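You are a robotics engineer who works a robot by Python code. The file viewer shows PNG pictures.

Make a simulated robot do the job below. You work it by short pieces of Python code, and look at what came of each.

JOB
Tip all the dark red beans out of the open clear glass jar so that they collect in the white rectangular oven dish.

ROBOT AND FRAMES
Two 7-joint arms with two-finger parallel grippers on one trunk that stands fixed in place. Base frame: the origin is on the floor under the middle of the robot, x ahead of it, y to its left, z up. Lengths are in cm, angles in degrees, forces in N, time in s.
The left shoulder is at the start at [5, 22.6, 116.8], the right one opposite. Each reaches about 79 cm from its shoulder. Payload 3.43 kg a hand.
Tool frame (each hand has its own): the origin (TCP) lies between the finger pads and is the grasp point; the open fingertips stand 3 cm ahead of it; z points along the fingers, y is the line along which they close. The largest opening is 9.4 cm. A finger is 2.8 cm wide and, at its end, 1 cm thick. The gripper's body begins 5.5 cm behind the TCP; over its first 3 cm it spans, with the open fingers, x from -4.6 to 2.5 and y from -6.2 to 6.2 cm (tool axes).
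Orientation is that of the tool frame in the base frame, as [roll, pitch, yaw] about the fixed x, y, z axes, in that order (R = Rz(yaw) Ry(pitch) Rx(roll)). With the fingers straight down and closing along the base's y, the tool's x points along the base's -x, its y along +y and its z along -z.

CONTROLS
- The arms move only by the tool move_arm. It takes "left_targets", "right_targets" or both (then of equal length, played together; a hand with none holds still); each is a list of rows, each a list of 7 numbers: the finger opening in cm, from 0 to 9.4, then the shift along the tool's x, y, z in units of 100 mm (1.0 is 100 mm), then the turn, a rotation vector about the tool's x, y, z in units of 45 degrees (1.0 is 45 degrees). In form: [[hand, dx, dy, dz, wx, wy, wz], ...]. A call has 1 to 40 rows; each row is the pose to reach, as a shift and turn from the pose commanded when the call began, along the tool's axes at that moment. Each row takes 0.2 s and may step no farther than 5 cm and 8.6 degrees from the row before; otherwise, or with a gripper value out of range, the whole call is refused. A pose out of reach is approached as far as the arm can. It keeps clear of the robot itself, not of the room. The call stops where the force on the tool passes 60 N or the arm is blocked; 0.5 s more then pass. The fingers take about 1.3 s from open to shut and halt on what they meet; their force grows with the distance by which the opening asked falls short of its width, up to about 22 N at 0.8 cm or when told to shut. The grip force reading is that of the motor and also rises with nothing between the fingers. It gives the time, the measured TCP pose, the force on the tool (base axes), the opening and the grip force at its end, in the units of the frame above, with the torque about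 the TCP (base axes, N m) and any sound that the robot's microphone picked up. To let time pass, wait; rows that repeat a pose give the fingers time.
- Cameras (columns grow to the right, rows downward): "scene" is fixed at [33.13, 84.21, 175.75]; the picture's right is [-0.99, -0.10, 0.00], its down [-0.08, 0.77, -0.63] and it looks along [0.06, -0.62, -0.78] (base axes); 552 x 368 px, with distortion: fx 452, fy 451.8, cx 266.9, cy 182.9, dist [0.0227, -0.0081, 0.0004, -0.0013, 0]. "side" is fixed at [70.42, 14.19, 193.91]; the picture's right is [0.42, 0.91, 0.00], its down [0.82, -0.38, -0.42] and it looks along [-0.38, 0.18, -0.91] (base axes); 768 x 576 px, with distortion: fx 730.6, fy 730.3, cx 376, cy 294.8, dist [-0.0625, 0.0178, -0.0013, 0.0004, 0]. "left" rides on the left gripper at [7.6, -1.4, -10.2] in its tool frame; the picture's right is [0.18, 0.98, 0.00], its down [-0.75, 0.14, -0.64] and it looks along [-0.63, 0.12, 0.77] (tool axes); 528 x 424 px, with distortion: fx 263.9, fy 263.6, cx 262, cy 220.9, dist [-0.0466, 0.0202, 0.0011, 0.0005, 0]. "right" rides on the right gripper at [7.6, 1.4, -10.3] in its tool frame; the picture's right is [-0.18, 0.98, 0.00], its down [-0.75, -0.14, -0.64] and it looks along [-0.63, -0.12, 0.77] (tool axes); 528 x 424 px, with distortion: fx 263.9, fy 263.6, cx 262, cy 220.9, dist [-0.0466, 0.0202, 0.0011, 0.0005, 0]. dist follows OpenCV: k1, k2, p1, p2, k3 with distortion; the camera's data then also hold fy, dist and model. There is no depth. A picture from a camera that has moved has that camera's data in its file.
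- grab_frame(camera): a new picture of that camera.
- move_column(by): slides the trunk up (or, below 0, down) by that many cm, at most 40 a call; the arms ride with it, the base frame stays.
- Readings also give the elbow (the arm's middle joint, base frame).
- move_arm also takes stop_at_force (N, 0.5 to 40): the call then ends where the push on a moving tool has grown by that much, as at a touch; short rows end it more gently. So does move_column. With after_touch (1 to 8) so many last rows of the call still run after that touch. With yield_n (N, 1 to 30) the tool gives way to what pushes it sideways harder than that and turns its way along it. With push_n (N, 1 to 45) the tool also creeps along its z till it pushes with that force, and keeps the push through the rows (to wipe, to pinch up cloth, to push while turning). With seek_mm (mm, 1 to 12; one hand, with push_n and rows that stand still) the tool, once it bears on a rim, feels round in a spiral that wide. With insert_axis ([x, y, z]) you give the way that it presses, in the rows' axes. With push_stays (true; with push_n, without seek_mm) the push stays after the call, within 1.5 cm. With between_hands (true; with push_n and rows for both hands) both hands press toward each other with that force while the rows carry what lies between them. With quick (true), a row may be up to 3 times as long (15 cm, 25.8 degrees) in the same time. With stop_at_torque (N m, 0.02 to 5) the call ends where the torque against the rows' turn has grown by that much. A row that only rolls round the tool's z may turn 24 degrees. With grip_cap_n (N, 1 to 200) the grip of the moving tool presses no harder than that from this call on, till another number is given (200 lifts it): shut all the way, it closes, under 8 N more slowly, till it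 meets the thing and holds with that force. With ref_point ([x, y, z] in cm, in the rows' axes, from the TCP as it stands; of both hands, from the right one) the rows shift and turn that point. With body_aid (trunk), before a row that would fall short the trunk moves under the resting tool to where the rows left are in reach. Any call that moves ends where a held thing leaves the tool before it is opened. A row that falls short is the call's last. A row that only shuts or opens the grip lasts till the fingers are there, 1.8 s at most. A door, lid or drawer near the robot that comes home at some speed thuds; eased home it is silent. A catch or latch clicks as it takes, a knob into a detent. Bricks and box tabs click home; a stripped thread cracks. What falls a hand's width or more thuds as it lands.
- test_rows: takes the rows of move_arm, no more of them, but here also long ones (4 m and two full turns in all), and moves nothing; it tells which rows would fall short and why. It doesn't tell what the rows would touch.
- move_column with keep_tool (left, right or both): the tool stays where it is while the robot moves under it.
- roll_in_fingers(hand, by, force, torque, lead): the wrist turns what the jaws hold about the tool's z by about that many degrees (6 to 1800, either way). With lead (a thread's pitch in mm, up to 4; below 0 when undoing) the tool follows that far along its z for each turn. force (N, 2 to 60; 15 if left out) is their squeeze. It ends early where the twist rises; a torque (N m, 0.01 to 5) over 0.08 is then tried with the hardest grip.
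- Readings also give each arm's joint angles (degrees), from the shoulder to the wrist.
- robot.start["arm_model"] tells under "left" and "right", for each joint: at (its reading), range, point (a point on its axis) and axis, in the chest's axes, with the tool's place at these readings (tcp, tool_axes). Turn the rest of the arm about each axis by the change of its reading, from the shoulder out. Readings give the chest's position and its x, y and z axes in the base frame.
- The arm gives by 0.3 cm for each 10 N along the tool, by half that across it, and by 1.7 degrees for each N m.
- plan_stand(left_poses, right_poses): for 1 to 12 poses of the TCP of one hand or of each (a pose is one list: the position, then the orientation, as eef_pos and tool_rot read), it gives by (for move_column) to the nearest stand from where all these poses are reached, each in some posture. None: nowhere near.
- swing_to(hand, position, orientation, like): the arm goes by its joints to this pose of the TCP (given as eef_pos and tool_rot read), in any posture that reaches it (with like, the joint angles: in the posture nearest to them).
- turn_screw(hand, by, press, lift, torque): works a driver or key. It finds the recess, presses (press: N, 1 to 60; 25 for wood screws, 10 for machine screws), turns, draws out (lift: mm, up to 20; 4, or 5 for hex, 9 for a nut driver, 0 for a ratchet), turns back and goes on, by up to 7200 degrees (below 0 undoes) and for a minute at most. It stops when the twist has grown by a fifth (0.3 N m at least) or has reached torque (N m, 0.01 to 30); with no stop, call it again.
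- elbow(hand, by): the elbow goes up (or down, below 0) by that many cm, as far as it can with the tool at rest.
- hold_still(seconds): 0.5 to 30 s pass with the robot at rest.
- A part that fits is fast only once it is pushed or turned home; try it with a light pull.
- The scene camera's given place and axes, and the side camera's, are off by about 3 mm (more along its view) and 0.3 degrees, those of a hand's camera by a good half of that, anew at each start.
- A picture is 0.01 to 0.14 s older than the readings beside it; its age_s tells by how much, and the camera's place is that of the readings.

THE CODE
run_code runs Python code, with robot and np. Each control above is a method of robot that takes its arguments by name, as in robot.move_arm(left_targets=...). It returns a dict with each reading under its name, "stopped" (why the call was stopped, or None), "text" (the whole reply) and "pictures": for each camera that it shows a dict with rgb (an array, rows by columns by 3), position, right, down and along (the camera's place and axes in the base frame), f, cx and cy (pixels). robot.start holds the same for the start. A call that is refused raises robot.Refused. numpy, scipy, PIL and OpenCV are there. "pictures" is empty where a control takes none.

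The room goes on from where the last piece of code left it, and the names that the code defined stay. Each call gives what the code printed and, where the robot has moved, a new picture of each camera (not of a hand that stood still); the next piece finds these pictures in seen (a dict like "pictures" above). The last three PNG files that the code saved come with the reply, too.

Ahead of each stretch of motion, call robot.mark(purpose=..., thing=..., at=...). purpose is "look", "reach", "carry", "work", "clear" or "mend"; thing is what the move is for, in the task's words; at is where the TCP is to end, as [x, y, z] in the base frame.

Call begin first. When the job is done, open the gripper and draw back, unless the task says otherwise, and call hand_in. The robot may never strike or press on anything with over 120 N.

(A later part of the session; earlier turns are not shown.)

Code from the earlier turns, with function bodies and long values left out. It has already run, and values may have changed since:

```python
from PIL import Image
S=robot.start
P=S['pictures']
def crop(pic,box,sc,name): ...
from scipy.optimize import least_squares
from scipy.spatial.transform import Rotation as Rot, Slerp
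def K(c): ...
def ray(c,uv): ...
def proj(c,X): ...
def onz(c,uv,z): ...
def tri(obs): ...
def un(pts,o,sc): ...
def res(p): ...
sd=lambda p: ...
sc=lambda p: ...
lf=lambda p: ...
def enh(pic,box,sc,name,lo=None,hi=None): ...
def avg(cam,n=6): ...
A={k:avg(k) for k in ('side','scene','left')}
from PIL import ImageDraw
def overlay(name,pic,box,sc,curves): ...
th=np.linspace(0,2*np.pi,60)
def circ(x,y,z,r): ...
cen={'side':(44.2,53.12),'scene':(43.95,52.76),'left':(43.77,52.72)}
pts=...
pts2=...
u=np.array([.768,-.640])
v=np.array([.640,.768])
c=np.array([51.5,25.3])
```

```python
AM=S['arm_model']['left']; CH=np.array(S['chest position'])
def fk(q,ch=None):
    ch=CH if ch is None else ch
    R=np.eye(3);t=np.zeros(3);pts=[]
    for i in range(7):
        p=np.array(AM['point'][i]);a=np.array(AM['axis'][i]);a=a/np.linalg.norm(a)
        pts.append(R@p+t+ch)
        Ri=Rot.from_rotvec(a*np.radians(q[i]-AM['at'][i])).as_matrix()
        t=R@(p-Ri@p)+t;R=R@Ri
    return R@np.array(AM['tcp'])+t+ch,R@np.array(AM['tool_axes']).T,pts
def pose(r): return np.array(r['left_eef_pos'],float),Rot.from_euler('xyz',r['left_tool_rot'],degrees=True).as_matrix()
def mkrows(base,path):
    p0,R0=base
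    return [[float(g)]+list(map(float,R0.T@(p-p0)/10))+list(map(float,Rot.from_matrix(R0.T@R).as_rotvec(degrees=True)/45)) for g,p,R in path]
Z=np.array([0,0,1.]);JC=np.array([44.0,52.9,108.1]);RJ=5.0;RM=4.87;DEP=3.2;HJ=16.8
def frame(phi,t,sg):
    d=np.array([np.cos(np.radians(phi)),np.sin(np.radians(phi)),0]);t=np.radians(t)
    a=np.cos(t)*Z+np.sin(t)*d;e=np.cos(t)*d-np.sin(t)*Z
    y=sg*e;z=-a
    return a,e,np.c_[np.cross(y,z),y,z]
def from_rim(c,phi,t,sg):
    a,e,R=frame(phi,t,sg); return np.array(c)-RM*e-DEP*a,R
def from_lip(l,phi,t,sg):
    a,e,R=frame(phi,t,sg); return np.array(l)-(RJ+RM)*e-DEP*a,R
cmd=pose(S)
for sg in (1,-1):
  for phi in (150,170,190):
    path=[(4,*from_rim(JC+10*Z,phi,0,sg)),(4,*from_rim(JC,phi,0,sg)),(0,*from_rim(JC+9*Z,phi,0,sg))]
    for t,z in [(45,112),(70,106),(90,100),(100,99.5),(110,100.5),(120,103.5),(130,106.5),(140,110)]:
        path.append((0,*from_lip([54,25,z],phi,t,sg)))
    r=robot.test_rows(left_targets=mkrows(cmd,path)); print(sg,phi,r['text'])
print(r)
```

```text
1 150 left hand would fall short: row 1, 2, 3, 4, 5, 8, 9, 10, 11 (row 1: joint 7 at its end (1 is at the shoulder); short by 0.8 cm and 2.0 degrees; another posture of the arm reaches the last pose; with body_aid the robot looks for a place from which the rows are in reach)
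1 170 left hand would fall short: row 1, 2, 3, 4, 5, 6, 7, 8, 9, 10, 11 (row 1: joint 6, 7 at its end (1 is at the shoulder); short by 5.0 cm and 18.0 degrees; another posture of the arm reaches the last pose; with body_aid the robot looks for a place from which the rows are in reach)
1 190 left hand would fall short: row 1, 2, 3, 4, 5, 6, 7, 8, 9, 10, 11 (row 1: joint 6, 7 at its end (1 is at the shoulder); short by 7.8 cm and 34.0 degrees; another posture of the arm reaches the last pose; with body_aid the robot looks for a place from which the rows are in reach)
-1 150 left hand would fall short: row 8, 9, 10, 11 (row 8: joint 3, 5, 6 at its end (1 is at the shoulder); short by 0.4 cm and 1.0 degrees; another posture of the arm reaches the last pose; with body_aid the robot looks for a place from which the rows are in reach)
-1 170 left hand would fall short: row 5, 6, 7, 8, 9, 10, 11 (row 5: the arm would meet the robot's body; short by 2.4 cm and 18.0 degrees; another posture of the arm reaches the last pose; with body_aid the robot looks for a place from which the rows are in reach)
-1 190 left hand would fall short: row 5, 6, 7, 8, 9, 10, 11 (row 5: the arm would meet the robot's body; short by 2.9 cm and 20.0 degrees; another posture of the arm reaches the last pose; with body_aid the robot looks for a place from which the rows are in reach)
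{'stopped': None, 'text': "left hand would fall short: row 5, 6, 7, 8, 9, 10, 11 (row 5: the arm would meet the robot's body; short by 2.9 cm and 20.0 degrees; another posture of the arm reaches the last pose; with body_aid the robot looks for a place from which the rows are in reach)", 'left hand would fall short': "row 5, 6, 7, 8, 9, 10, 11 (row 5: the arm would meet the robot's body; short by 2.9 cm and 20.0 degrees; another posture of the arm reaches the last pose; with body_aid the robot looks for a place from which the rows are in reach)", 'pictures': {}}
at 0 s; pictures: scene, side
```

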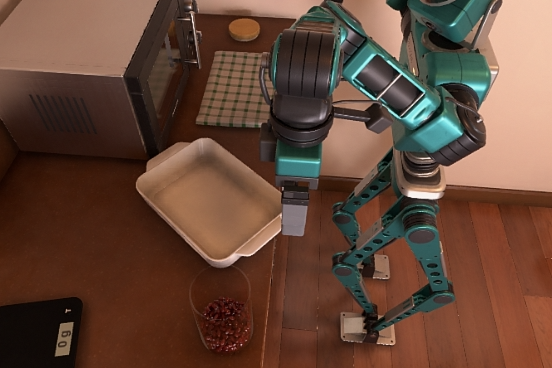

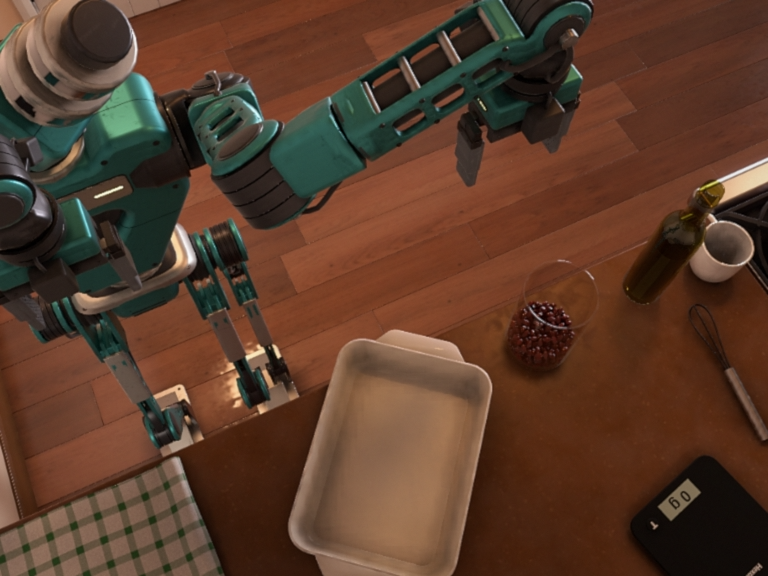

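```python
RNG=np.array(AM['range'])
def swivel(pts):
    s,e,w=pts[1],pts[3],pts[5];n=(w-s)/np.linalg.norm(w-s)
    up=Z-n*(n@Z);up/=np.linalg.norm(up);lf_=np.cross(up,n)
    return np.degrees(np.arctan2((e-s)@lf_,(e-s)@up))
def ik(p,R,sw,q0,ch=None):
    def f(q):
        pp,RR,pts=fk(q,ch)
        return np.r_[pp-p,Rot.from_matrix(RR@R.T).as_rotvec()*20,((swivel(pts)-sw+180)%360-180)*.2]
    g=least_squares(f,q0); return g.x,g.cost
print(swivel(fk(AM['at'])[2]))
for phi in (150,175):
  for sw in (45,75,105,135):
    print('phi',phi,'sw',sw)
    sg=-1
    path=[from_rim(JC+10*Z,phi,0,sg),from_rim(JC,phi,0,sg)]
    for t,z in [(45,112),(70,106),(90,100),(110,100.5),(130,106.5)]:
        path.append(from_lip([54,25,z],phi,t,sg))
    q=np.array(AM['at'])
    for s_ in np.linspace(-30,sw,6): q,c_=ik(*path[0],s_,q)
    for p,R in path:
        q,c_=ik(p,R,sw,q); print('  ',np.round(q),round(c_,2),np.round(fk(q)[2][3]),'margin',round(min((q-RNG[:,0]).min(),(RNG[:,1]-q).min())))
```

```text
-80.7477359021955
phi 150 sw 45
   [145.  43. 193.  59. -42.  87.  48.] 0.0 [ 20.  43. 134.] margin -46
   [139.  48. 194.  68. -47.  73.  52.] 0.0 [ 20.  45. 131.] margin -47
   [140.  31. 212.  83. -36.  31.  78.] 0.0 [ 23.  37. 136.] margin -65
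   [143.  41. 201. 104. -59. -10.  94.] 0.0 [ 21.  42. 135.] margin -54
   [132.  48. 197. 111. -61. -44.  82.] 0.0 [ 22.  45. 129.] margin -50
   [124.  52. 197. 111. -70. -69.  81.] 0.0 [ 22.  46. 126.] margin -50
   [123.  52. 198. 111. -74. -89.  81.] 0.0 [ 22.  46. 126.] margin -51
phi 150 sw 75
   [134.  55. 228.  58. -68.  99.  56.] 0.0 [ 19.  47. 129.] margin -81
   [123.  62. 232.  68. -73.  88.  60.] 0.0 [ 19.  49. 124.] margin -85
   [121.  44. 247.  83. -73.  48.  97.] 0.0 [ 25.  42. 128.] margin -100
   [ 120.   59.  238.  104. -114.   15.  130.] 0.0 [ 20.  48. 125.] margin -91
   [105.  67. 239. 111. -57. -22.  58.] 0.0 [ 18.  50. 119.] margin -92
   [ 90.  71. 245. 111. -83. -44.  74.] 0.0 [ 17.  51. 116.] margin -98
   [ 89.  71. 246. 111. -90. -64.  78.] 0.0 [ 17.  51. 116.] margin -99
phi 150 sw 105
   [108.  60. 276.  58. -94. 113.  59.] 0.0 [ 21.  48. 122.] margin -129
   [ 86.  65. 290.  68. -98. 105.  62.] 0.0 [ 20.  49. 117.] margin -143
   [ 94.  45. 289.  83. -96.  67.  99.] 0.0 [ 28.  43. 119.] margin -142
   [  74.   60.  298.  104. -113.   37.  108.] 0.0 [ 21.  48. 113.] margin -151
   [  43.   64.  314.  111. -159.   10.  141.] 0.0 [ 16.  49. 107.] margin -167
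   [  27.   64.  323.  111. -101.  -19.   76.] 0.0 [ 13.  49. 105.] margin -176
   [  25.   64.  324.  111. -110.  -40.   83.] 0.0 [ 13.  49. 104.] margin -177
phi 150 sw 135
   [  86.   53.  321.   58. -122.  127.   53.] 0.0 [ 25.  46. 117.] margin -174
   [  63.   54.  336.   68. -125.  121.   55.] 0.0 [ 23.  47. 110.] margin -189
   [  74.   33.  325.   83. -117.   87.   93.] 0.0 [ 31.  38. 111.] margin -178
   [  49.   43.  337.  104. -121.   58.   94.] 0.0 [ 24.  43. 103.] margin -190
   [  23.   43.  348.  111. -119.   29.   82.] 0.0 [16. 43. 97.] margin -201
   [ 12.  41. 353. 111. -54.   9.  14.] 0.0 [12. 42. 95.] margin -206
   [ 11.  41. 353. 111.  23.  21. -62.] 0.0 [11. 42. 95.] margin -206
phi 175 sw 45
   [140.  43. 195.  51. -42.  89.  69.] 0.0 [ 21.  43. 133.] margin -48
   [135.  49. 196.  61. -46.  76.  73.] 0.0 [ 21.  45. 130.] margin -49
   [140.  30. 214.  85. -71.  35. 128.] 0.0 [ 23.  37. 136.] margin -67
   [ 142.   38.  206.  109. -159.   32.  208.] 0.0 [ 21.  41. 135.] margin -59
   [ 130.   42.  203.  118. -199.   62.  233.] 0.0 [ 24.  42. 130.] margin -61
   [ 120.   44.  203.  120. -218.   86.  236.] 0.0 [ 26.  43. 127.] margin -64
   [ 119.   44.  203.  120. -230.  104.  235.] 0.0 [ 26.  43. 126.] margin -66
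phi 175 sw 75
   [130.  54. 230.  51. -69. 100.  76.] 0.0 [ 21.  46. 128.] margin -83
   [120.  61. 234.  61. -73.  89.  81.] 0.0 [ 20.  48. 124.] margin -87
   [121.  43. 248.  85. -96.  55. 131.] 0.0 [ 26.  42. 128.] margin -101
   [ 118.   56.  242.  109. -147.   44.  172.] 0.0 [ 22.  47. 125.] margin -95
   [ 103.   61.  241.  118. -198.   54.  204.] 0.0 [ 21.  48. 119.] margin -94
   [  91.   63.  243.  120. -228.   68.  216.] 0.0 [ 21.  49. 116.] margin -96
   [  90.   63.  243.  120. -245.   81.  220.] 0.0 [ 21.  49. 116.] margin -96
phi 175 sw 105
   [109.  57. 275.  51. -95. 113.  78.] 0.0 [ 22.  47. 123.] margin -128
   [ 88.  63. 288.  61. -99. 104.  82.] 0.0 [ 20.  49. 117.] margin -141
   [  94.   44.  289.   85. -115.   75.  125.] 0.0 [ 28.  42. 119.] margin -142
   [  75.   56.  296.  109. -147.   58.  145.] 0.0 [ 23.  47. 113.] margin -149
   [  50.   60.  304.  118. -191.   47.  171.] 0.0 [ 19.  48. 107.] margin -157
   [  36.   60.  308.  120. -232.   48.  196.] 0.0 [ 16.  48. 104.] margin -161
   [  35.   60.  308.  120. -256.   57.  211.] 0.0 [ 16.  48. 104.] margin -161
phi 175 sw 135
   [  89.   52.  318.   51. -125.  125.   73.] 0.0 [ 25.  46. 118.] margin -171
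   [  67.   53.  333.   61. -127.  118.   75.] 0.0 [ 23.  46. 111.] margin -186
   [  74.   31.  324.   85. -136.   92.  113.] 0.0 [ 31.  37. 111.] margin -177
   [  50.   39.  333.  109. -153.   70.  121.] 0.0 [ 25.  41. 102.] margin -186
   [  25.   40.  339.  118. -180.   44.  134.] 0.0 [17. 41. 96.] margin -192
   [  14.   39.  341.  120. -223.   28.  167.] 0.0 [13. 41. 94.] margin -194
   [  12.   39.  342.  120. -266.   31.  205.] 0.0 [12. 41. 94.] margin -195
at 0 s; pictures: none, as the robot has not moved
```

```python
def dense(path,p0,R0,n=8):
    out=[]
    for p,R in path:
        sl=Slerp([0,1],Rot.from_matrix([R0,R]))
        for s in np.linspace(0,1,n+1)[1:]: out.append((p0+(p-p0)*s,sl(s).as_matrix()))
        p0,R0=p,R
    return out
def follow(path,q,ch=None):
    out=[]
    for p,R in path:
        q0=np.clip(q,RNG[:,0]+.01,RNG[:,1]-.01)
        def f(q):
            pp,RR,pts=fk(q,ch); return np.r_[pp-p,Rot.from_matrix(RR@R.T).as_rotvec()*20,(q-q0)*.003]
        q=least_squares(f,q0,bounds=(RNG[:,0],RNG[:,1])).x; out.append(q)
    return out
for phi in (225,240,255,270,285):
    sg=-1
    path=[from_rim(JC+10*Z,phi,0,sg),from_rim(JC,phi,0,sg),from_rim(JC+9*Z,phi,0,sg)]
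    for t,z in [(45,112),(70,106),(90,100),(100,99.5),(110,100.5),(120,103.5),(130,106.5),(145,112)]:
        path.append(from_lip([51.5,28,z],phi,t,sg))
    r=robot.test_rows(left_targets=mkrows(cmd,[(0,*x) for x in path])); print(sg,phi,r['text'])
    Q=follow(dense(path,*cmd,5),np.array(AM['at']))[4::5]
    for q in Q: print('  ',np.round(q),np.round(fk(q)[2][3]),np.round(fk(q)[2][5]))
```

```text
-1 225 left hand would fall short: row 5 (row 5: the arm would meet the robot's body; short by 3.0 cm and 20.0 degrees; another posture of the arm reaches the last pose; with body_aid the robot looks for a place from which the rows are in reach)
   [113.  14.  91.  45.  69. 100.  74.] [ 32.  32. 128.] [ 47.  56. 134.]
   [103.  11.  97.  56.  74.  90.  69.] [ 34.  30. 123.] [ 47.  56. 124.]
   [112.  14.  92.  47.  70.  99.  73.] [ 32.  32. 127.] [ 47.  56. 133.]
   [ 71. -23.  32.  89. 117.  92.  90.] [ 33.  12. 109.] [ 49.  25. 130.]
   [ 45. -23.  13. 107. 122.  73.  99.] [26. 11. 98.] [ 43.  20. 121.]
   [ 23. -20.   3. 113. 111.  51. 119.] [18. 12. 91.] [ 40.  17. 110.]
   [ 17. -17.  -2. 113.  99.  45. 134.] [15. 14. 90.] [ 39.  16. 106.]
   [ 13. -12.  -6. 113.  87.  44. 147.] [14. 16. 88.] [ 39.  15. 104.]
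   [ 13.  -7. -10. 113.  78.  45. 156.] [14. 19. 88.] [ 38.  15. 104.]
   [ 15.  -1. -14. 112.  70.  47. 163.] [15. 22. 88.] [ 38.  15. 104.]
   [ 19.   7. -18. 111.  60.  50. 171.] [17. 26. 89.] [ 39.  16. 105.]
-1 240 every row is in reach
   [112.  15.  90.  47.  71. 101.  87.] [ 32.  32. 128.] [ 46.  57. 134.]
   [103.  11.  95.  58.  75.  90.  82.] [ 34.  31. 123.] [ 46.  57. 124.]
   [111.  14.  90.  48.  71. 100.  86.] [ 32.  32. 127.] [ 46.  57. 133.]
   [ 72. -23.  32.  86. 106.  93. 103.] [ 33.  12. 110.] [ 49.  24. 130.]
   [ 47. -23.  12. 101. 106.  77. 113.] [27. 11. 99.] [ 46.  18. 121.]
   [ 27. -18.  -1. 104.  94.  65. 134.] [20. 13. 92.] [ 44.  14. 110.]
   [ 23. -13.  -7. 103.  85.  64. 144.] [18. 15. 90.] [ 43.  13. 106.]
   [ 21.  -9. -12. 102.  78.  64. 151.] [17. 17. 90.] [ 42.  12. 104.]
   [ 21.  -5. -16. 102.  71.  64. 154.] [18. 19. 89.] [ 42.  12. 104.]
   [ 22.  -1. -19. 102.  65.  64. 157.] [18. 21. 89.] [ 42.  12. 104.]
   [ 26.   6. -23. 102.  58.  63. 161.] [20. 25. 90.] [ 43.  13. 105.]
-1 255 every row is in reach
   [112.  14.  88.  50.  72. 101.  99.] [ 32.  32. 128.] [ 45.  58. 134.]
   [102.  11.  94.  60.  76.  91.  94.] [ 34.  30. 123.] [ 45.  58. 124.]
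   [111.  14.  88.  51.  72. 100.  98.] [ 32.  32. 127.] [ 45.  58. 133.]
   [ 73. -23.  32.  84.  96.  96. 114.] [ 33.  12. 110.] [ 50.  24. 130.]
   [ 50. -23.  12.  93.  92.  84. 125.] [ 28.  11. 100.] [ 49.  17. 121.]
   [ 33. -18.  -0.  93.  81.  77. 142.] [23. 13. 94.] [ 47.  13. 110.]
   [ 30. -15.  -6.  91.  74.  77. 149.] [21. 15. 92.] [ 47.  11. 106.]
   [ 28. -12. -10.  90.  68.  78. 153.] [21. 16. 92.] [ 47.  10. 104.]
   [ 29.  -9. -14.  90.  62.  77. 153.] [21. 18. 91.] [ 47.  10. 104.]
   [ 30.  -5. -18.  89.  57.  76. 154.] [22. 19. 91.] [ 47.  10. 104.]
   [ 32.   1. -22.  90.  51.  72. 154.] [23. 22. 92.] [ 47.  11. 105.]
-1 270 every row is in reach
   [111.  13.  86.  54.  72. 101. 111.] [ 32.  32. 128.] [ 44.  58. 134.]
   [102.  10.  92.  64.  78.  91. 106.] [ 34.  30. 123.] [ 44.  58. 124.]
   [110.  13.  86.  55.  73. 100. 110.] [ 32.  31. 127.] [ 44.  58. 133.]
   [ 74. -23.  34.  80.  86. 100. 126.] [ 33.  12. 111.] [ 51.  24. 130.]
   [ 55. -23.  15.  84.  80.  92. 135.] [ 29.  11. 102.] [ 51.  17. 121.]
   [ 41. -20.   4.  81.  70.  89. 149.] [25. 12. 96.] [ 52.  12. 110.]
   [ 38. -18.  -0.  78.  64.  89. 153.] [24. 13. 95.] [ 52.  11. 106.]
   [ 37. -15.  -5.  75.  58.  90. 155.] [24. 14. 95.] [ 52.  10. 104.]
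   [ 37. -13.  -9.  75.  52.  89. 154.] [24. 16. 94.] [ 52.   9. 104.]
   [ 37. -10. -12.  75.  47.  86. 153.] [25. 17. 94.] [ 52.  10. 104.]
   [ 38.  -4. -17.  77.  41.  80. 151.] [25. 20. 94.] [ 52.  11. 105.]
-1 285 every row is in reach
   [111.  12.  84.  58.  73. 102. 122.] [ 32.  31. 127.] [ 43.  58. 134.]
   [101.   9.  91.  68.  79.  92. 118.] [ 34.  29. 123.] [ 43.  58. 124.]
   [110.  11.  85.  60.  74. 101. 122.] [ 33.  31. 127.] [ 43.  58. 133.]
   [ 76. -23.  37.  77.  77. 106. 137.] [ 33.  12. 112.] [ 53.  24. 130.]
   [ 60. -23.  21.  75.  69. 101. 145.] [ 31.  11. 104.] [ 54.  17. 121.]
   [ 49. -21.  13.  68.  60. 101. 156.] [ 28.  12. 100.] [ 56.  13. 110.]
   [ 47. -19.   9.  63.  54. 102. 158.] [28. 13. 99.] [ 56.  11. 106.]
   [ 47. -18.   5.  59.  48. 103. 158.] [28. 14. 98.] [ 56.  10. 104.]
   [ 47. -16.   1.  58.  42. 101. 155.] [28. 14. 98.] [ 56.  10. 104.]
   [ 47. -14.  -3.  58.  37.  98. 152.] [28. 15. 98.] [ 56.  10. 104.]
   [ 46. -10.  -8.  61.  30.  89. 148.] [28. 17. 97.] [ 56.  11. 105.]
at 0 s; pictures: scene, side
```

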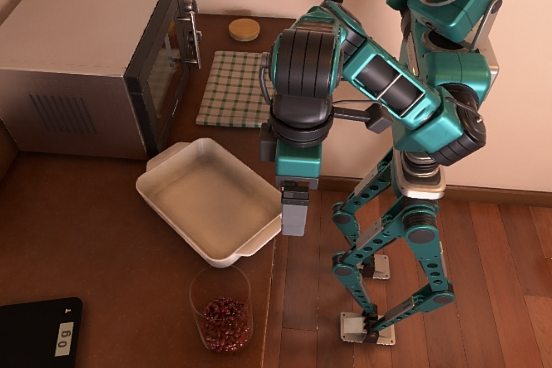

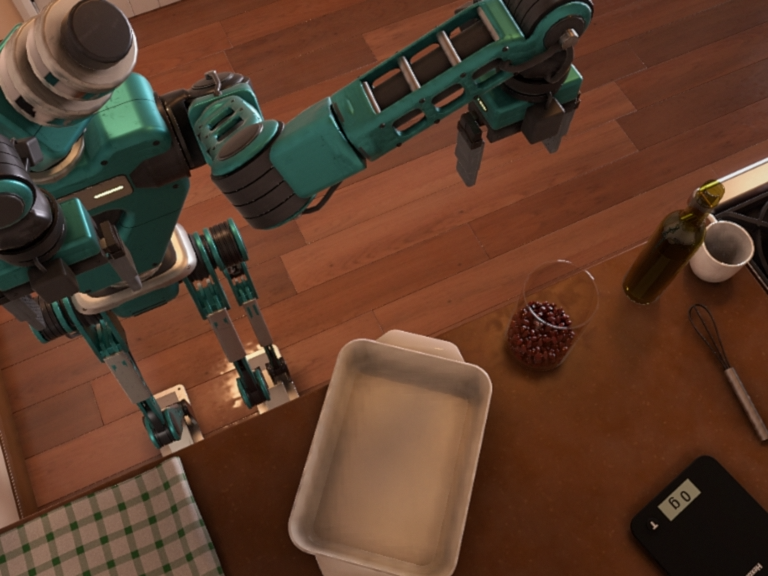

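```python
PHI=280;SG=-1
def ease(n): 
    s=np.linspace(0,1,n+1)[1:]; return s*s*(3-2*s)
def go(path,**kw):
    global cmd,last
    last=robot.move_arm(left_targets=mkrows(cmd,path),**kw)
    cmd=(path[-1][1],path[-1][2]) if last['stopped'] is None else pose(last)
    print(last['stopped']);print('\n'.join(l for l in last['text'].split('\n') if not l.startswith('right')))
    return last
pg,Rg=from_rim(JC,PHI,0,SG)
p3=pg+9.5*Z;p0,R0=cmd;p1=p3+7*Z
sl=Slerp([0,1],Rot.from_matrix([R0,Rg]))
path=[(9.4+(4-9.4)*min(1,s*1.3),(1-s)**2*p0+2*s*(1-s)*p1+s*s*p3,sl(s).as_matrix()) for s in ease(10)]
robot.mark(purpose='reach',thing='open clear glass jar',at=[float(x) for x in pg])
go(path);
```

```text
None
t: 2.5
left_eef_pos: [43.24, 57.81, 114.27]
left_tool_rot: [179.9, 0.2, -169.9]
left_force: [0.5, -0.6, -0.4]
left_moment: [-0.03, 0.0, 0.01]
left_gripper_width: 3.95
left_grip_force: 0.1
left_joint angles: [115.4, 12.2, 93.1, 57.0, 64.7, 96.1, 120.2]
left_elbow: [31.28, 30.83, 129.08]
left joints allow a turn about the tool's z of: [320.0, -50.0]
trunk travel left (down, up): [-19.6, 7.1]
chest position: [0.09, 0.05, 116.8]
chest axes: [[1.0, 0.0, 0.0], [0.0, 1.0, -0.0002], [0.0, 0.0002, 1.0]]
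at 2 s; pictures: scene, left, side
```

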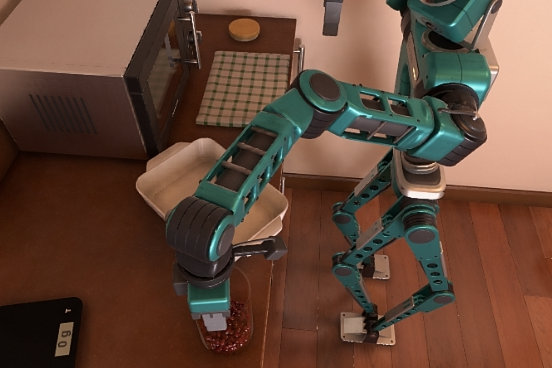

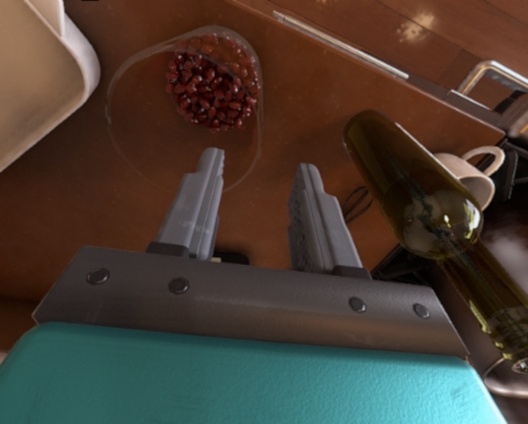

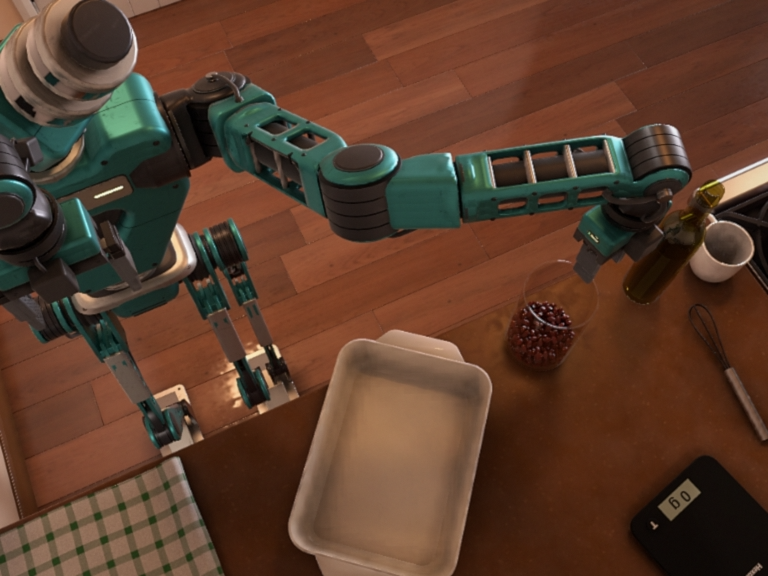

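```python
B=avg('left');box=(90,10,340,230)
enh(B,box,4,'a.png');overlay('a.png',B,box,4,[(circ(*JC,RM),'red'),(circ(*JC[:2],92,5),'magenta')])
```

```text
at 2 s; pictures: a.png
```

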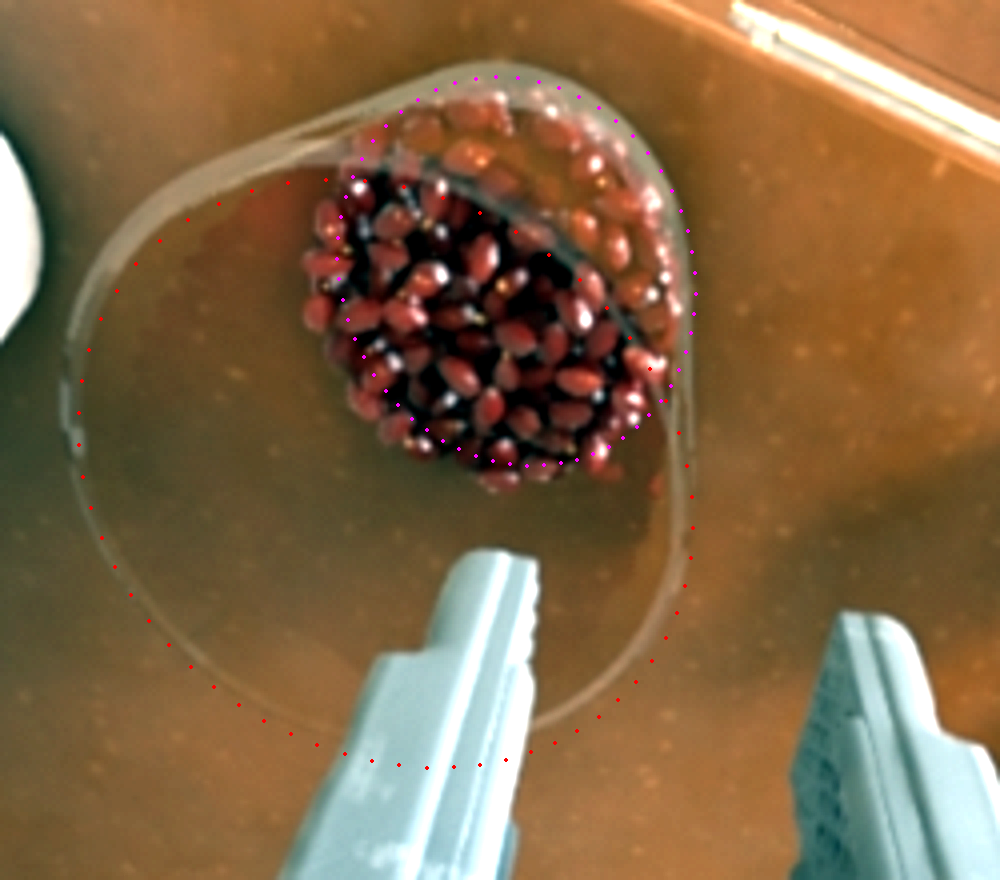

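```python
pts=un([(65,400),(75,320),(110,255),(170,195),(350,157),(430,170),(510,205),(570,255),(625,325),(668,420),(680,520),(665,610),(620,672),(550,720),(250,695),(180,642),(115,567),(82,490)],(90,10),4)
for z in (107.6,108.1,108.6):
    X=np.array([onz(B,uv,z) for uv in pts])
    g=least_squares(lambda p:np.hypot(X[:,0]-p[0],X[:,1]-p[1])-p[2],[45,45,4]);print(z,g.x,np.abs(g.fun).max())
p,R=pose(last)
F=np.array([p+R@np.array([x,y,z]) for x in (1.4,-1.4) for y in (1.975,-1.975) for z in np.linspace(-4,3,15)])
box=(130,130,390,300);crop(B,box,4,'a.png');overlay('a.png',B,box,4,[(F,'red')])
Sd=avg('side');box=(510,170,700,340);crop(Sd,box,5,'b.png');overlay('b.png',Sd,box,5,[(F,'red')])
Sc=avg('scene');box=(160,250,280,360);crop(Sc,box,7,'c.png');overlay('c.png',Sc,box,7,[(F,'red')])
```

```text
107.6 [43.91291609 52.59777212  4.95427278] 0.09384336230386747
108.1 [43.6705583  52.6665066   4.80699951] 0.09105372608924434
108.6 [43.42820051 52.73524108  4.65972624] 0.08826408983559642
at 2 s; pictures: a.png, b.png, c.png
```

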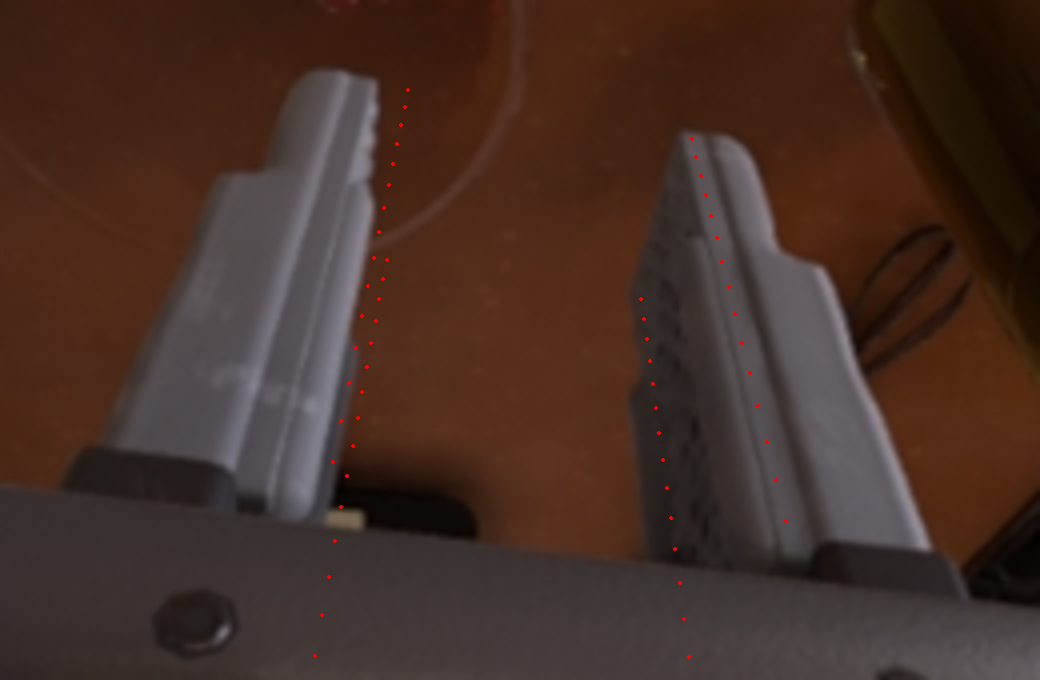

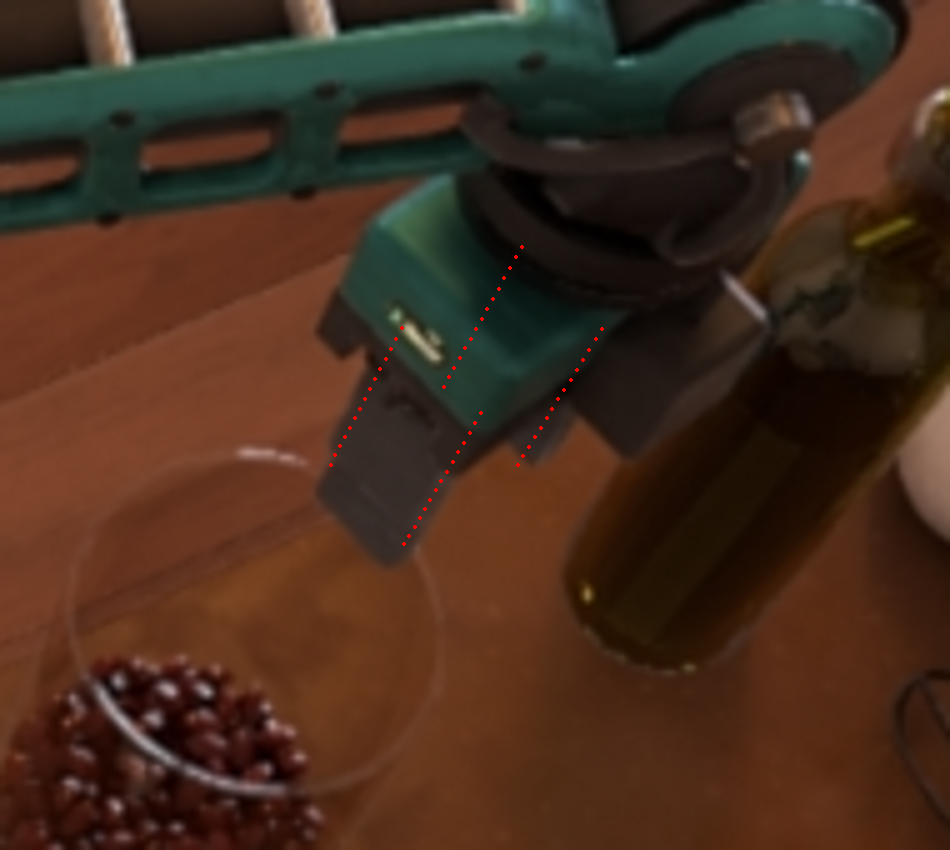

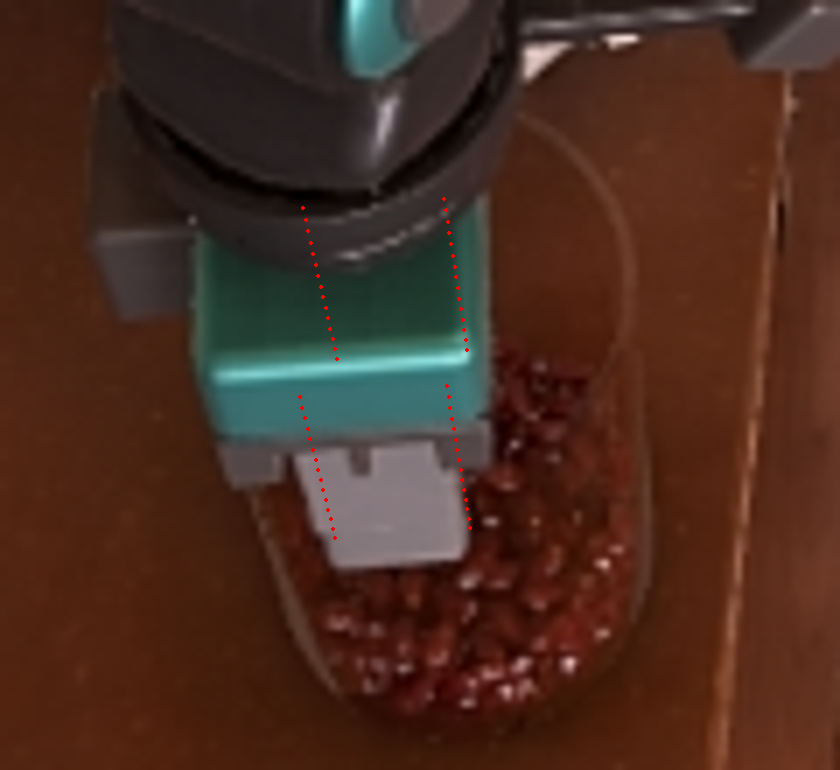

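```python
JC=np.array([43.88,52.88,108.0]);DEP=3.3
pg,Rg=from_rim(JC,PHI,0,SG);p0,R0=cmd
path=[(4-1.5*s,p0+(pg-p0)*s,Rg) for s in ease(8)]+[(0,pg,Rg)]
robot.mark(purpose='reach',thing='open clear glass jar',at=[float(x) for x in pg])
go(path);grasp_read=last
```

```text
None
t: 5.4
left_eef_pos: [43.02, 57.69, 104.59]
left_tool_rot: [180.0, 0.2, -169.9]
left_force: [0.4, -1.0, 0.6]
left_moment: [0.03, -0.03, -0.04]
left_gripper_width: 0.75
left_grip_force: 22.1
left_joint angles: [107.7, 10.3, 100.1, 66.5, 68.9, 85.2, 115.8]
left_elbow: [33.23, 30.1, 125.43]
left joints allow a turn about the tool's z of: [310.0, -50.0]
trunk travel left (down, up): [-19.6, 7.1]
chest position: [-0.12, -0.01, 116.63]
chest axes: [[1.0, 0.0, 0.0], [0.0, 1.0, 0.0001], [0.0, -0.0001, 1.0]]
at 6 s; pictures: scene, left, side
```

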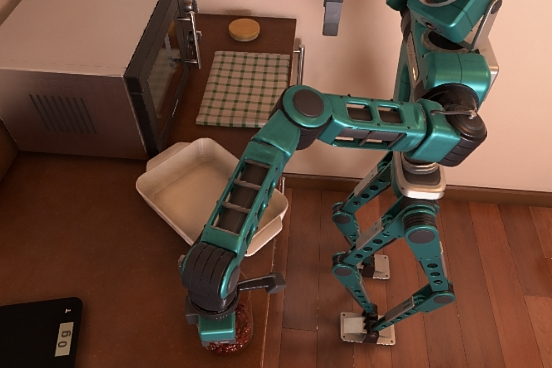

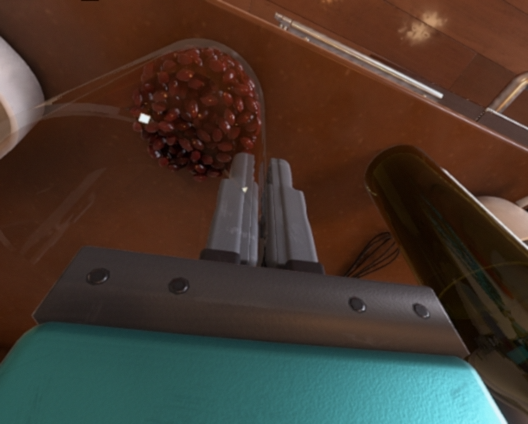

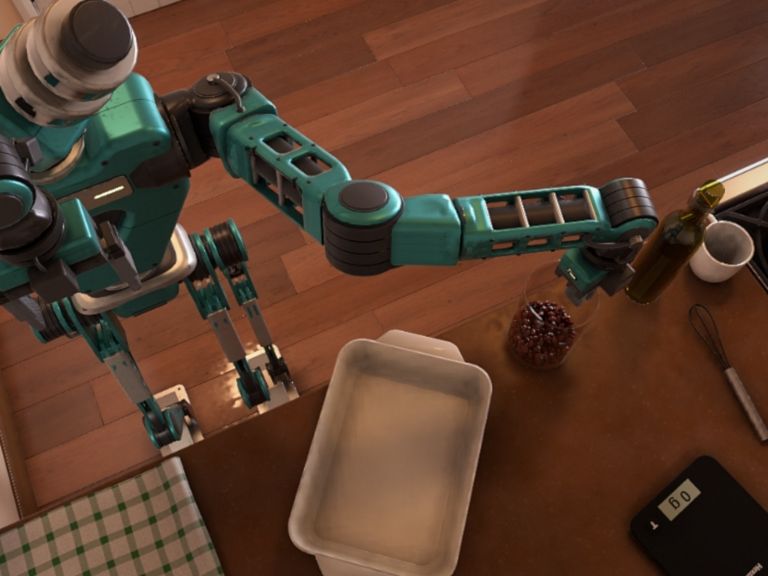

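```python
G0=avg('left',3)
p0=cmd[0];p1=p0+8*Z;p3=p0+np.array([1.2,-2.5,10])
path=[(0,(1-s)**2*p0+2*s*(1-s)*p1+s*s*p3,Rg) for s in ease(9)]
robot.mark(purpose='carry',thing='open clear glass jar',at=[float(x) for x in p3])
go(path);
G1=avg('left',3)
Image.fromarray(np.vstack([G0['rgb'][:280,:330],G1['rgb'][:280,:330]])).resize((660,1120),Image.BICUBIC).save('a.png')
```

```text
None
t: 7.6
left_eef_pos: [44.25, 55.23, 114.57]
left_tool_rot: [179.6, 0.2, -169.8]
left_force: [-0.3, -0.4, -6.0]
left_moment: [0.25, 0.06, 0.02]
left_gripper_width: 0.75
left_grip_force: 22.2
left_joint angles: [115.5, 7.6, 93.4, 60.6, 64.5, 96.1, 121.4]
left_elbow: [31.94, 28.57, 129.6]
left joints allow a turn about the tool's z of: [320.0, -50.0]
trunk travel left (down, up): [-19.6, 7.1]
chest position: [-0.08, 0.04, 116.63]
chest axes: [[1.0, 0.0, -0.0004], [0.0, 1.0, -0.0005], [0.0004, 0.0005, 1.0]]
at 8 s; pictures: scene, left, side, a.png
```

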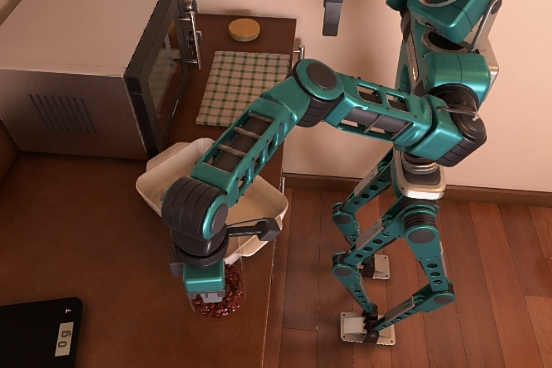

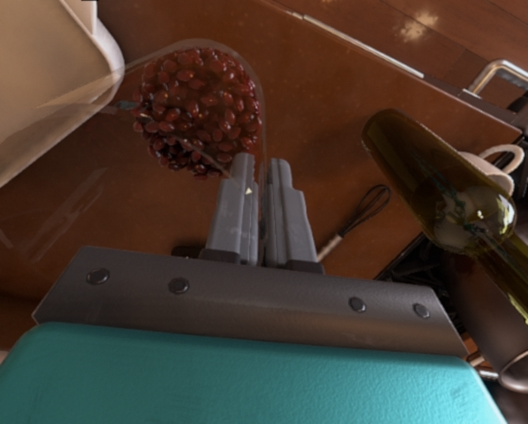

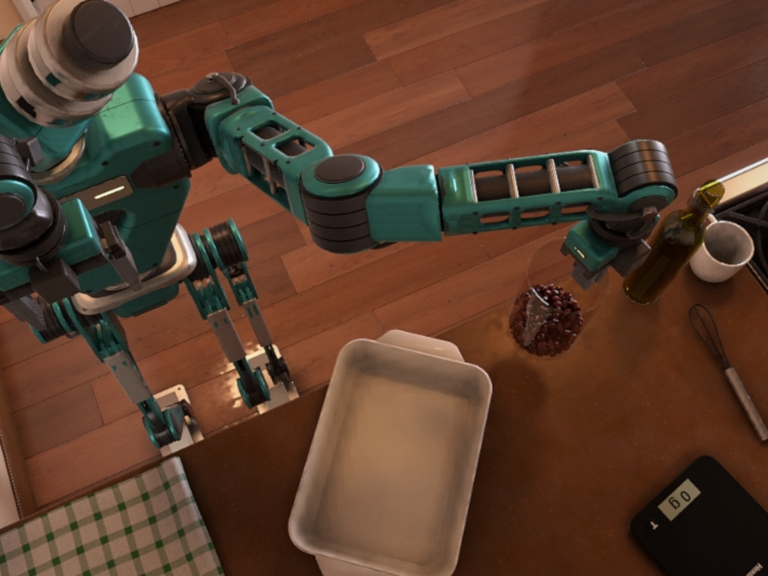

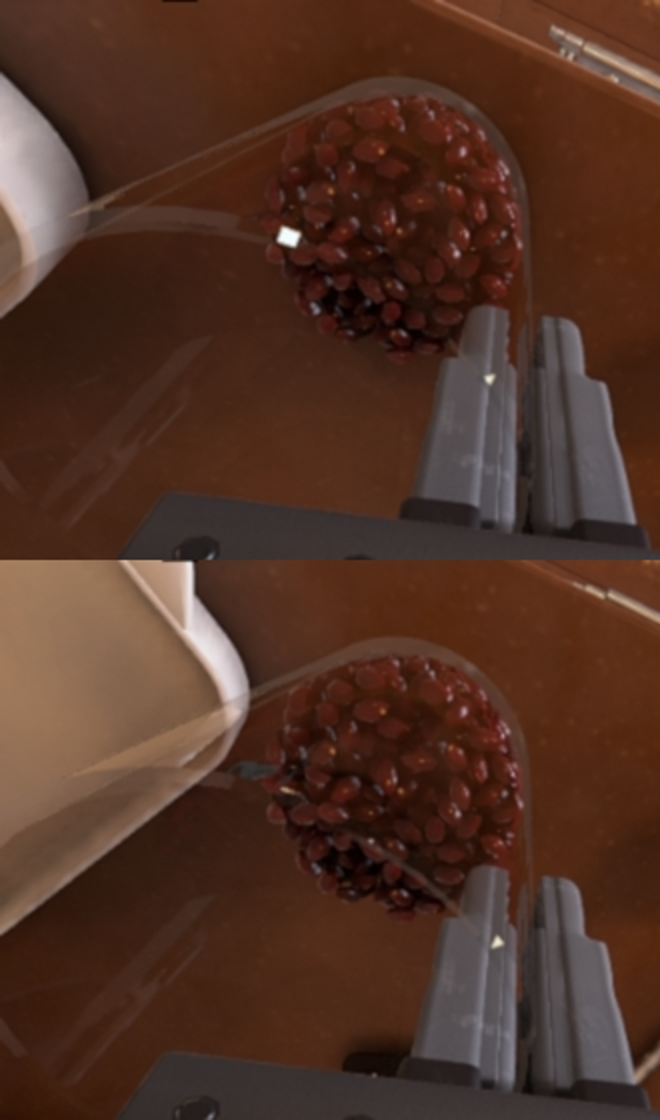

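```python
a_,e_,_=frame(PHI,0,SG)
L0=cmd[0]+(RJ+RM)*e_+DEP*a_
LT=np.array([51.2,28.2])
def carry(s,T=70):
    t=T*s**1.15
    xy=L0[:2]+(LT-L0[:2])*(1-(1-s)**1.3)
    z=(L0[2]-HJ)+(100-(L0[2]-HJ))*s+HJ*np.cos(np.radians(t))
    return from_lip([*xy,z],PHI,t,SG)
cpath=[(0,*carry(s)) for s in ease(24)]
TT=[70,80,90,100,110,120,130,140];ZZ=[100+HJ*np.cos(np.radians(70)),102.5,99.8,99.3,100.5,103.3,106.5,109.7]
from scipy.interpolate import PchipInterpolator
lz=PchipInterpolator(TT,ZZ)
pp=[(0,*from_lip([*LT,lz(t)],PHI,t,SG)) for t in np.arange(75,141,5)]
print(robot.test_rows(left_targets=mkrows(cmd,cpath+pp))['text'])
Q=follow([x[1:] for x in cpath+pp],np.array(last['left_joint angles']))
for q in Q[1::2]: print('  ',np.round(q),np.round(fk(q)[2][3]),np.round(fk(q)[2][5]))
```

```text
every row is in reach
   [115.   7.  93.  62.  64.  96. 121.] [ 32.  28. 130.] [ 44.  55. 134.]
   [115.   3.  92.  64.  64.  94. 121.] [ 33.  26. 130.] [ 45.  53. 134.]
   [114.  -2.  91.  68.  63.  92. 122.] [ 33.  23. 129.] [ 46.  49. 135.]
   [112.  -9.  88.  72.  62.  89. 124.] [ 33.  20. 128.] [ 47.  45. 135.]
   [110. -16.  85.  76.  60.  86. 126.] [ 33.  16. 127.] [ 48.  41. 135.]
   [104. -23.  80.  79.  59.  83. 129.] [ 33.  13. 124.] [ 49.  35. 133.]
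   [ 84. -23.  52.  81.  74.  94. 128.] [ 34.  12. 115.] [ 50.  30. 132.]
   [ 74. -23.  38.  82.  77.  97. 131.] [ 33.  12. 111.] [ 51.  26. 129.]
   [ 67. -23.  29.  81.  76.  98. 135.] [ 32.  12. 107.] [ 52.  22. 126.]
   [ 62. -23.  23.  81.  75.  98. 138.] [ 31.  11. 105.] [ 53.  19. 123.]
   [ 59. -23.  20.  80.  73.  98. 141.] [ 30.  11. 104.] [ 53.  18. 121.]
   [ 57. -23.  19.  79.  72.  97. 141.] [ 30.  11. 103.] [ 53.  17. 120.]
   [ 51. -22.  14.  77.  68.  96. 147.] [ 28.  11. 100.] [ 54.  15. 115.]
   [ 45. -21.  10.  73.  63.  96. 153.] [27. 12. 98.] [ 54.  13. 110.]
   [ 43. -19.   5.  69.  57.  97. 156.] [26. 13. 97.] [ 54.  11. 106.]
   [ 42. -17.   1.  66.  51.  98. 157.] [26. 14. 97.] [ 54.  10. 104.]
   [ 42. -15.  -2.  65.  46.  96. 154.] [26. 15. 96.] [ 54.  10. 104.]
   [ 42. -13.  -6.  65.  40.  93. 152.] [27. 16. 96.] [ 54.  10. 104.]
   [ 42.  -9.  -9.  67.  36.  89. 150.] [27. 17. 96.] [ 54.  11. 104.]
at 8 s; pictures: scene, side
```

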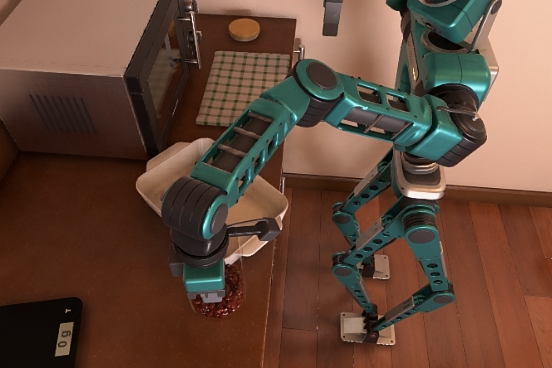

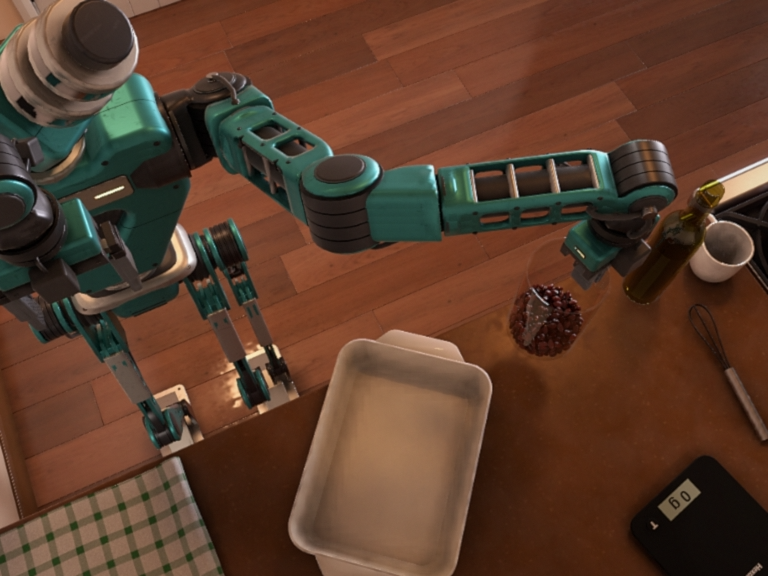

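```python
cpath=[(0,*carry(s)) for s in ease(28)]
robot.mark(purpose='carry',thing='open clear glass jar',at=[float(x) for x in cpath[-1][1]])
go(cpath);print(cmd[0],Rot.from_matrix(cmd[1]).as_euler('xyz',degrees=True))
```

```text
None
t: 14.2
left_eef_pos: [50.1, 34.48, 113.88]
left_tool_rot: [109.9, 0.1, -170.1]
left_force: [-0.9, 0.0, -5.4]
left_moment: [-0.38, -0.08, -0.04]
left_gripper_width: 0.75
left_grip_force: 22.0
left_joint angles: [55.9, -18.2, 12.1, 79.3, 78.3, 102.4, 140.3]
left_elbow: [30.12, 13.47, 102.21]
left joints allow a turn about the tool's z of: [70.0, -30.0]
trunk travel left (down, up): [-19.6, 7.1]
chest position: [0.05, 0.06, 116.91]
chest axes: [[1.0, 0.0, -0.0004], [0.0, 1.0, -0.0004], [0.0004, 0.0004, 1.0]]
[ 50.0753286   34.57832847 113.8920381 ] [ 110.    0. -170.]
at 14 s; pictures: scene, left, side
```

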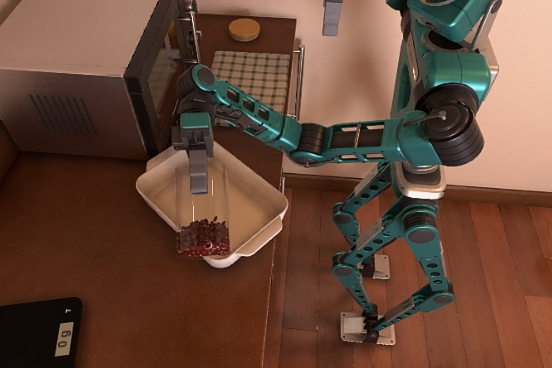

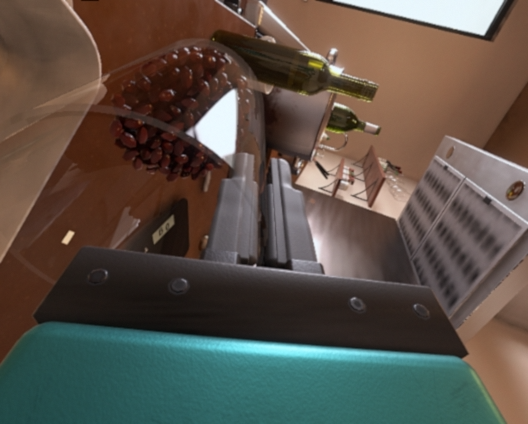

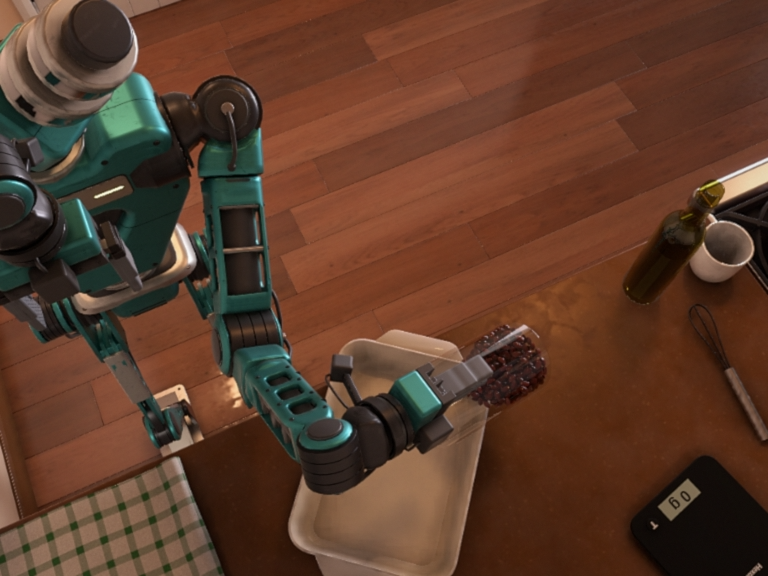

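```python
def tilt(t0,t1,n,lt0=None,lt1=None):
    lt0=LT if lt0 is None else lt0; lt1=LT if lt1 is None else lt1
    s=np.linspace(0,1,n+1)[1:]; s=.6*s+.4*ease(n)
    return [(0,*from_lip([*(lt0+(lt1-lt0)*k),lz(t0+(t1-t0)*k)],PHI,t0+(t1-t0)*k,SG)) for k in s]
RIMP=np.array([[*(c+a*u+b*v),97.5] for a,b in [(a,b) for a in np.linspace(-13,13,53) for b in (-10.8,10.8)]+[(a,b) for a in (-15,15) for b in np.linspace(-9,9,37)]+[(14.3,-10.1),(-14.3,-10.1)]])
def clear(r):
    pts=fk(r['left_joint angles'],np.array(r['chest position']))[2];e,w=pts[3],pts[5]
    print('wrist',np.round(w,1),'forearm axis to dish rim',[round(np.linalg.norm(RIMP-(e+(w-e)*s),axis=1).min(),1) for s in np.linspace(.2,1,9)])
path=tilt(70,93,16)
robot.mark(purpose='work',thing='dark red beans',at=[float(x) for x in path[-1][1]])
go(path);clear(last)
crop(avg('scene',2),(120,90,320,290),5,'a.png');crop(avg('side',2),(220,300,580,576),3,'b.png')
```

```text
None
t: 18.0
left_eef_pos: [50.82, 31.05, 109.59]
left_tool_rot: [87.0, 0.2, -169.9]
left_force: [0.2, -0.1, -5.8]
left_moment: [-0.48, -0.1, 0.03]
left_gripper_width: 0.75
left_grip_force: 21.6
left_joint angles: [44.5, -15.7, 1.9, 71.4, 67.3, 100.8, 153.0]
left_elbow: [27.1, 14.5, 97.23]
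left joints allow a turn about the tool's z of: [50.0, -20.0]
trunk travel left (down, up): [-19.6, 7.1]
chest position: [0.06, 0.06, 116.91]
chest axes: [[1.0, 0.0, -0.0005], [0.0, 1.0, -0.0004], [0.0005, 0.0004, 1.0]]
wrist [ 54.2  12.3 108.6] forearm axis to dish rim [np.float64(10.3), np.float64(9.1), np.float64(8.2), np.float64(7.7), np.float64(7.6), np.float64(8.1), np.float64(8.9), np.float64(10.0), np.float64(11.4)]
at 19 s; pictures: scene, left, side, a.png, b.png
```

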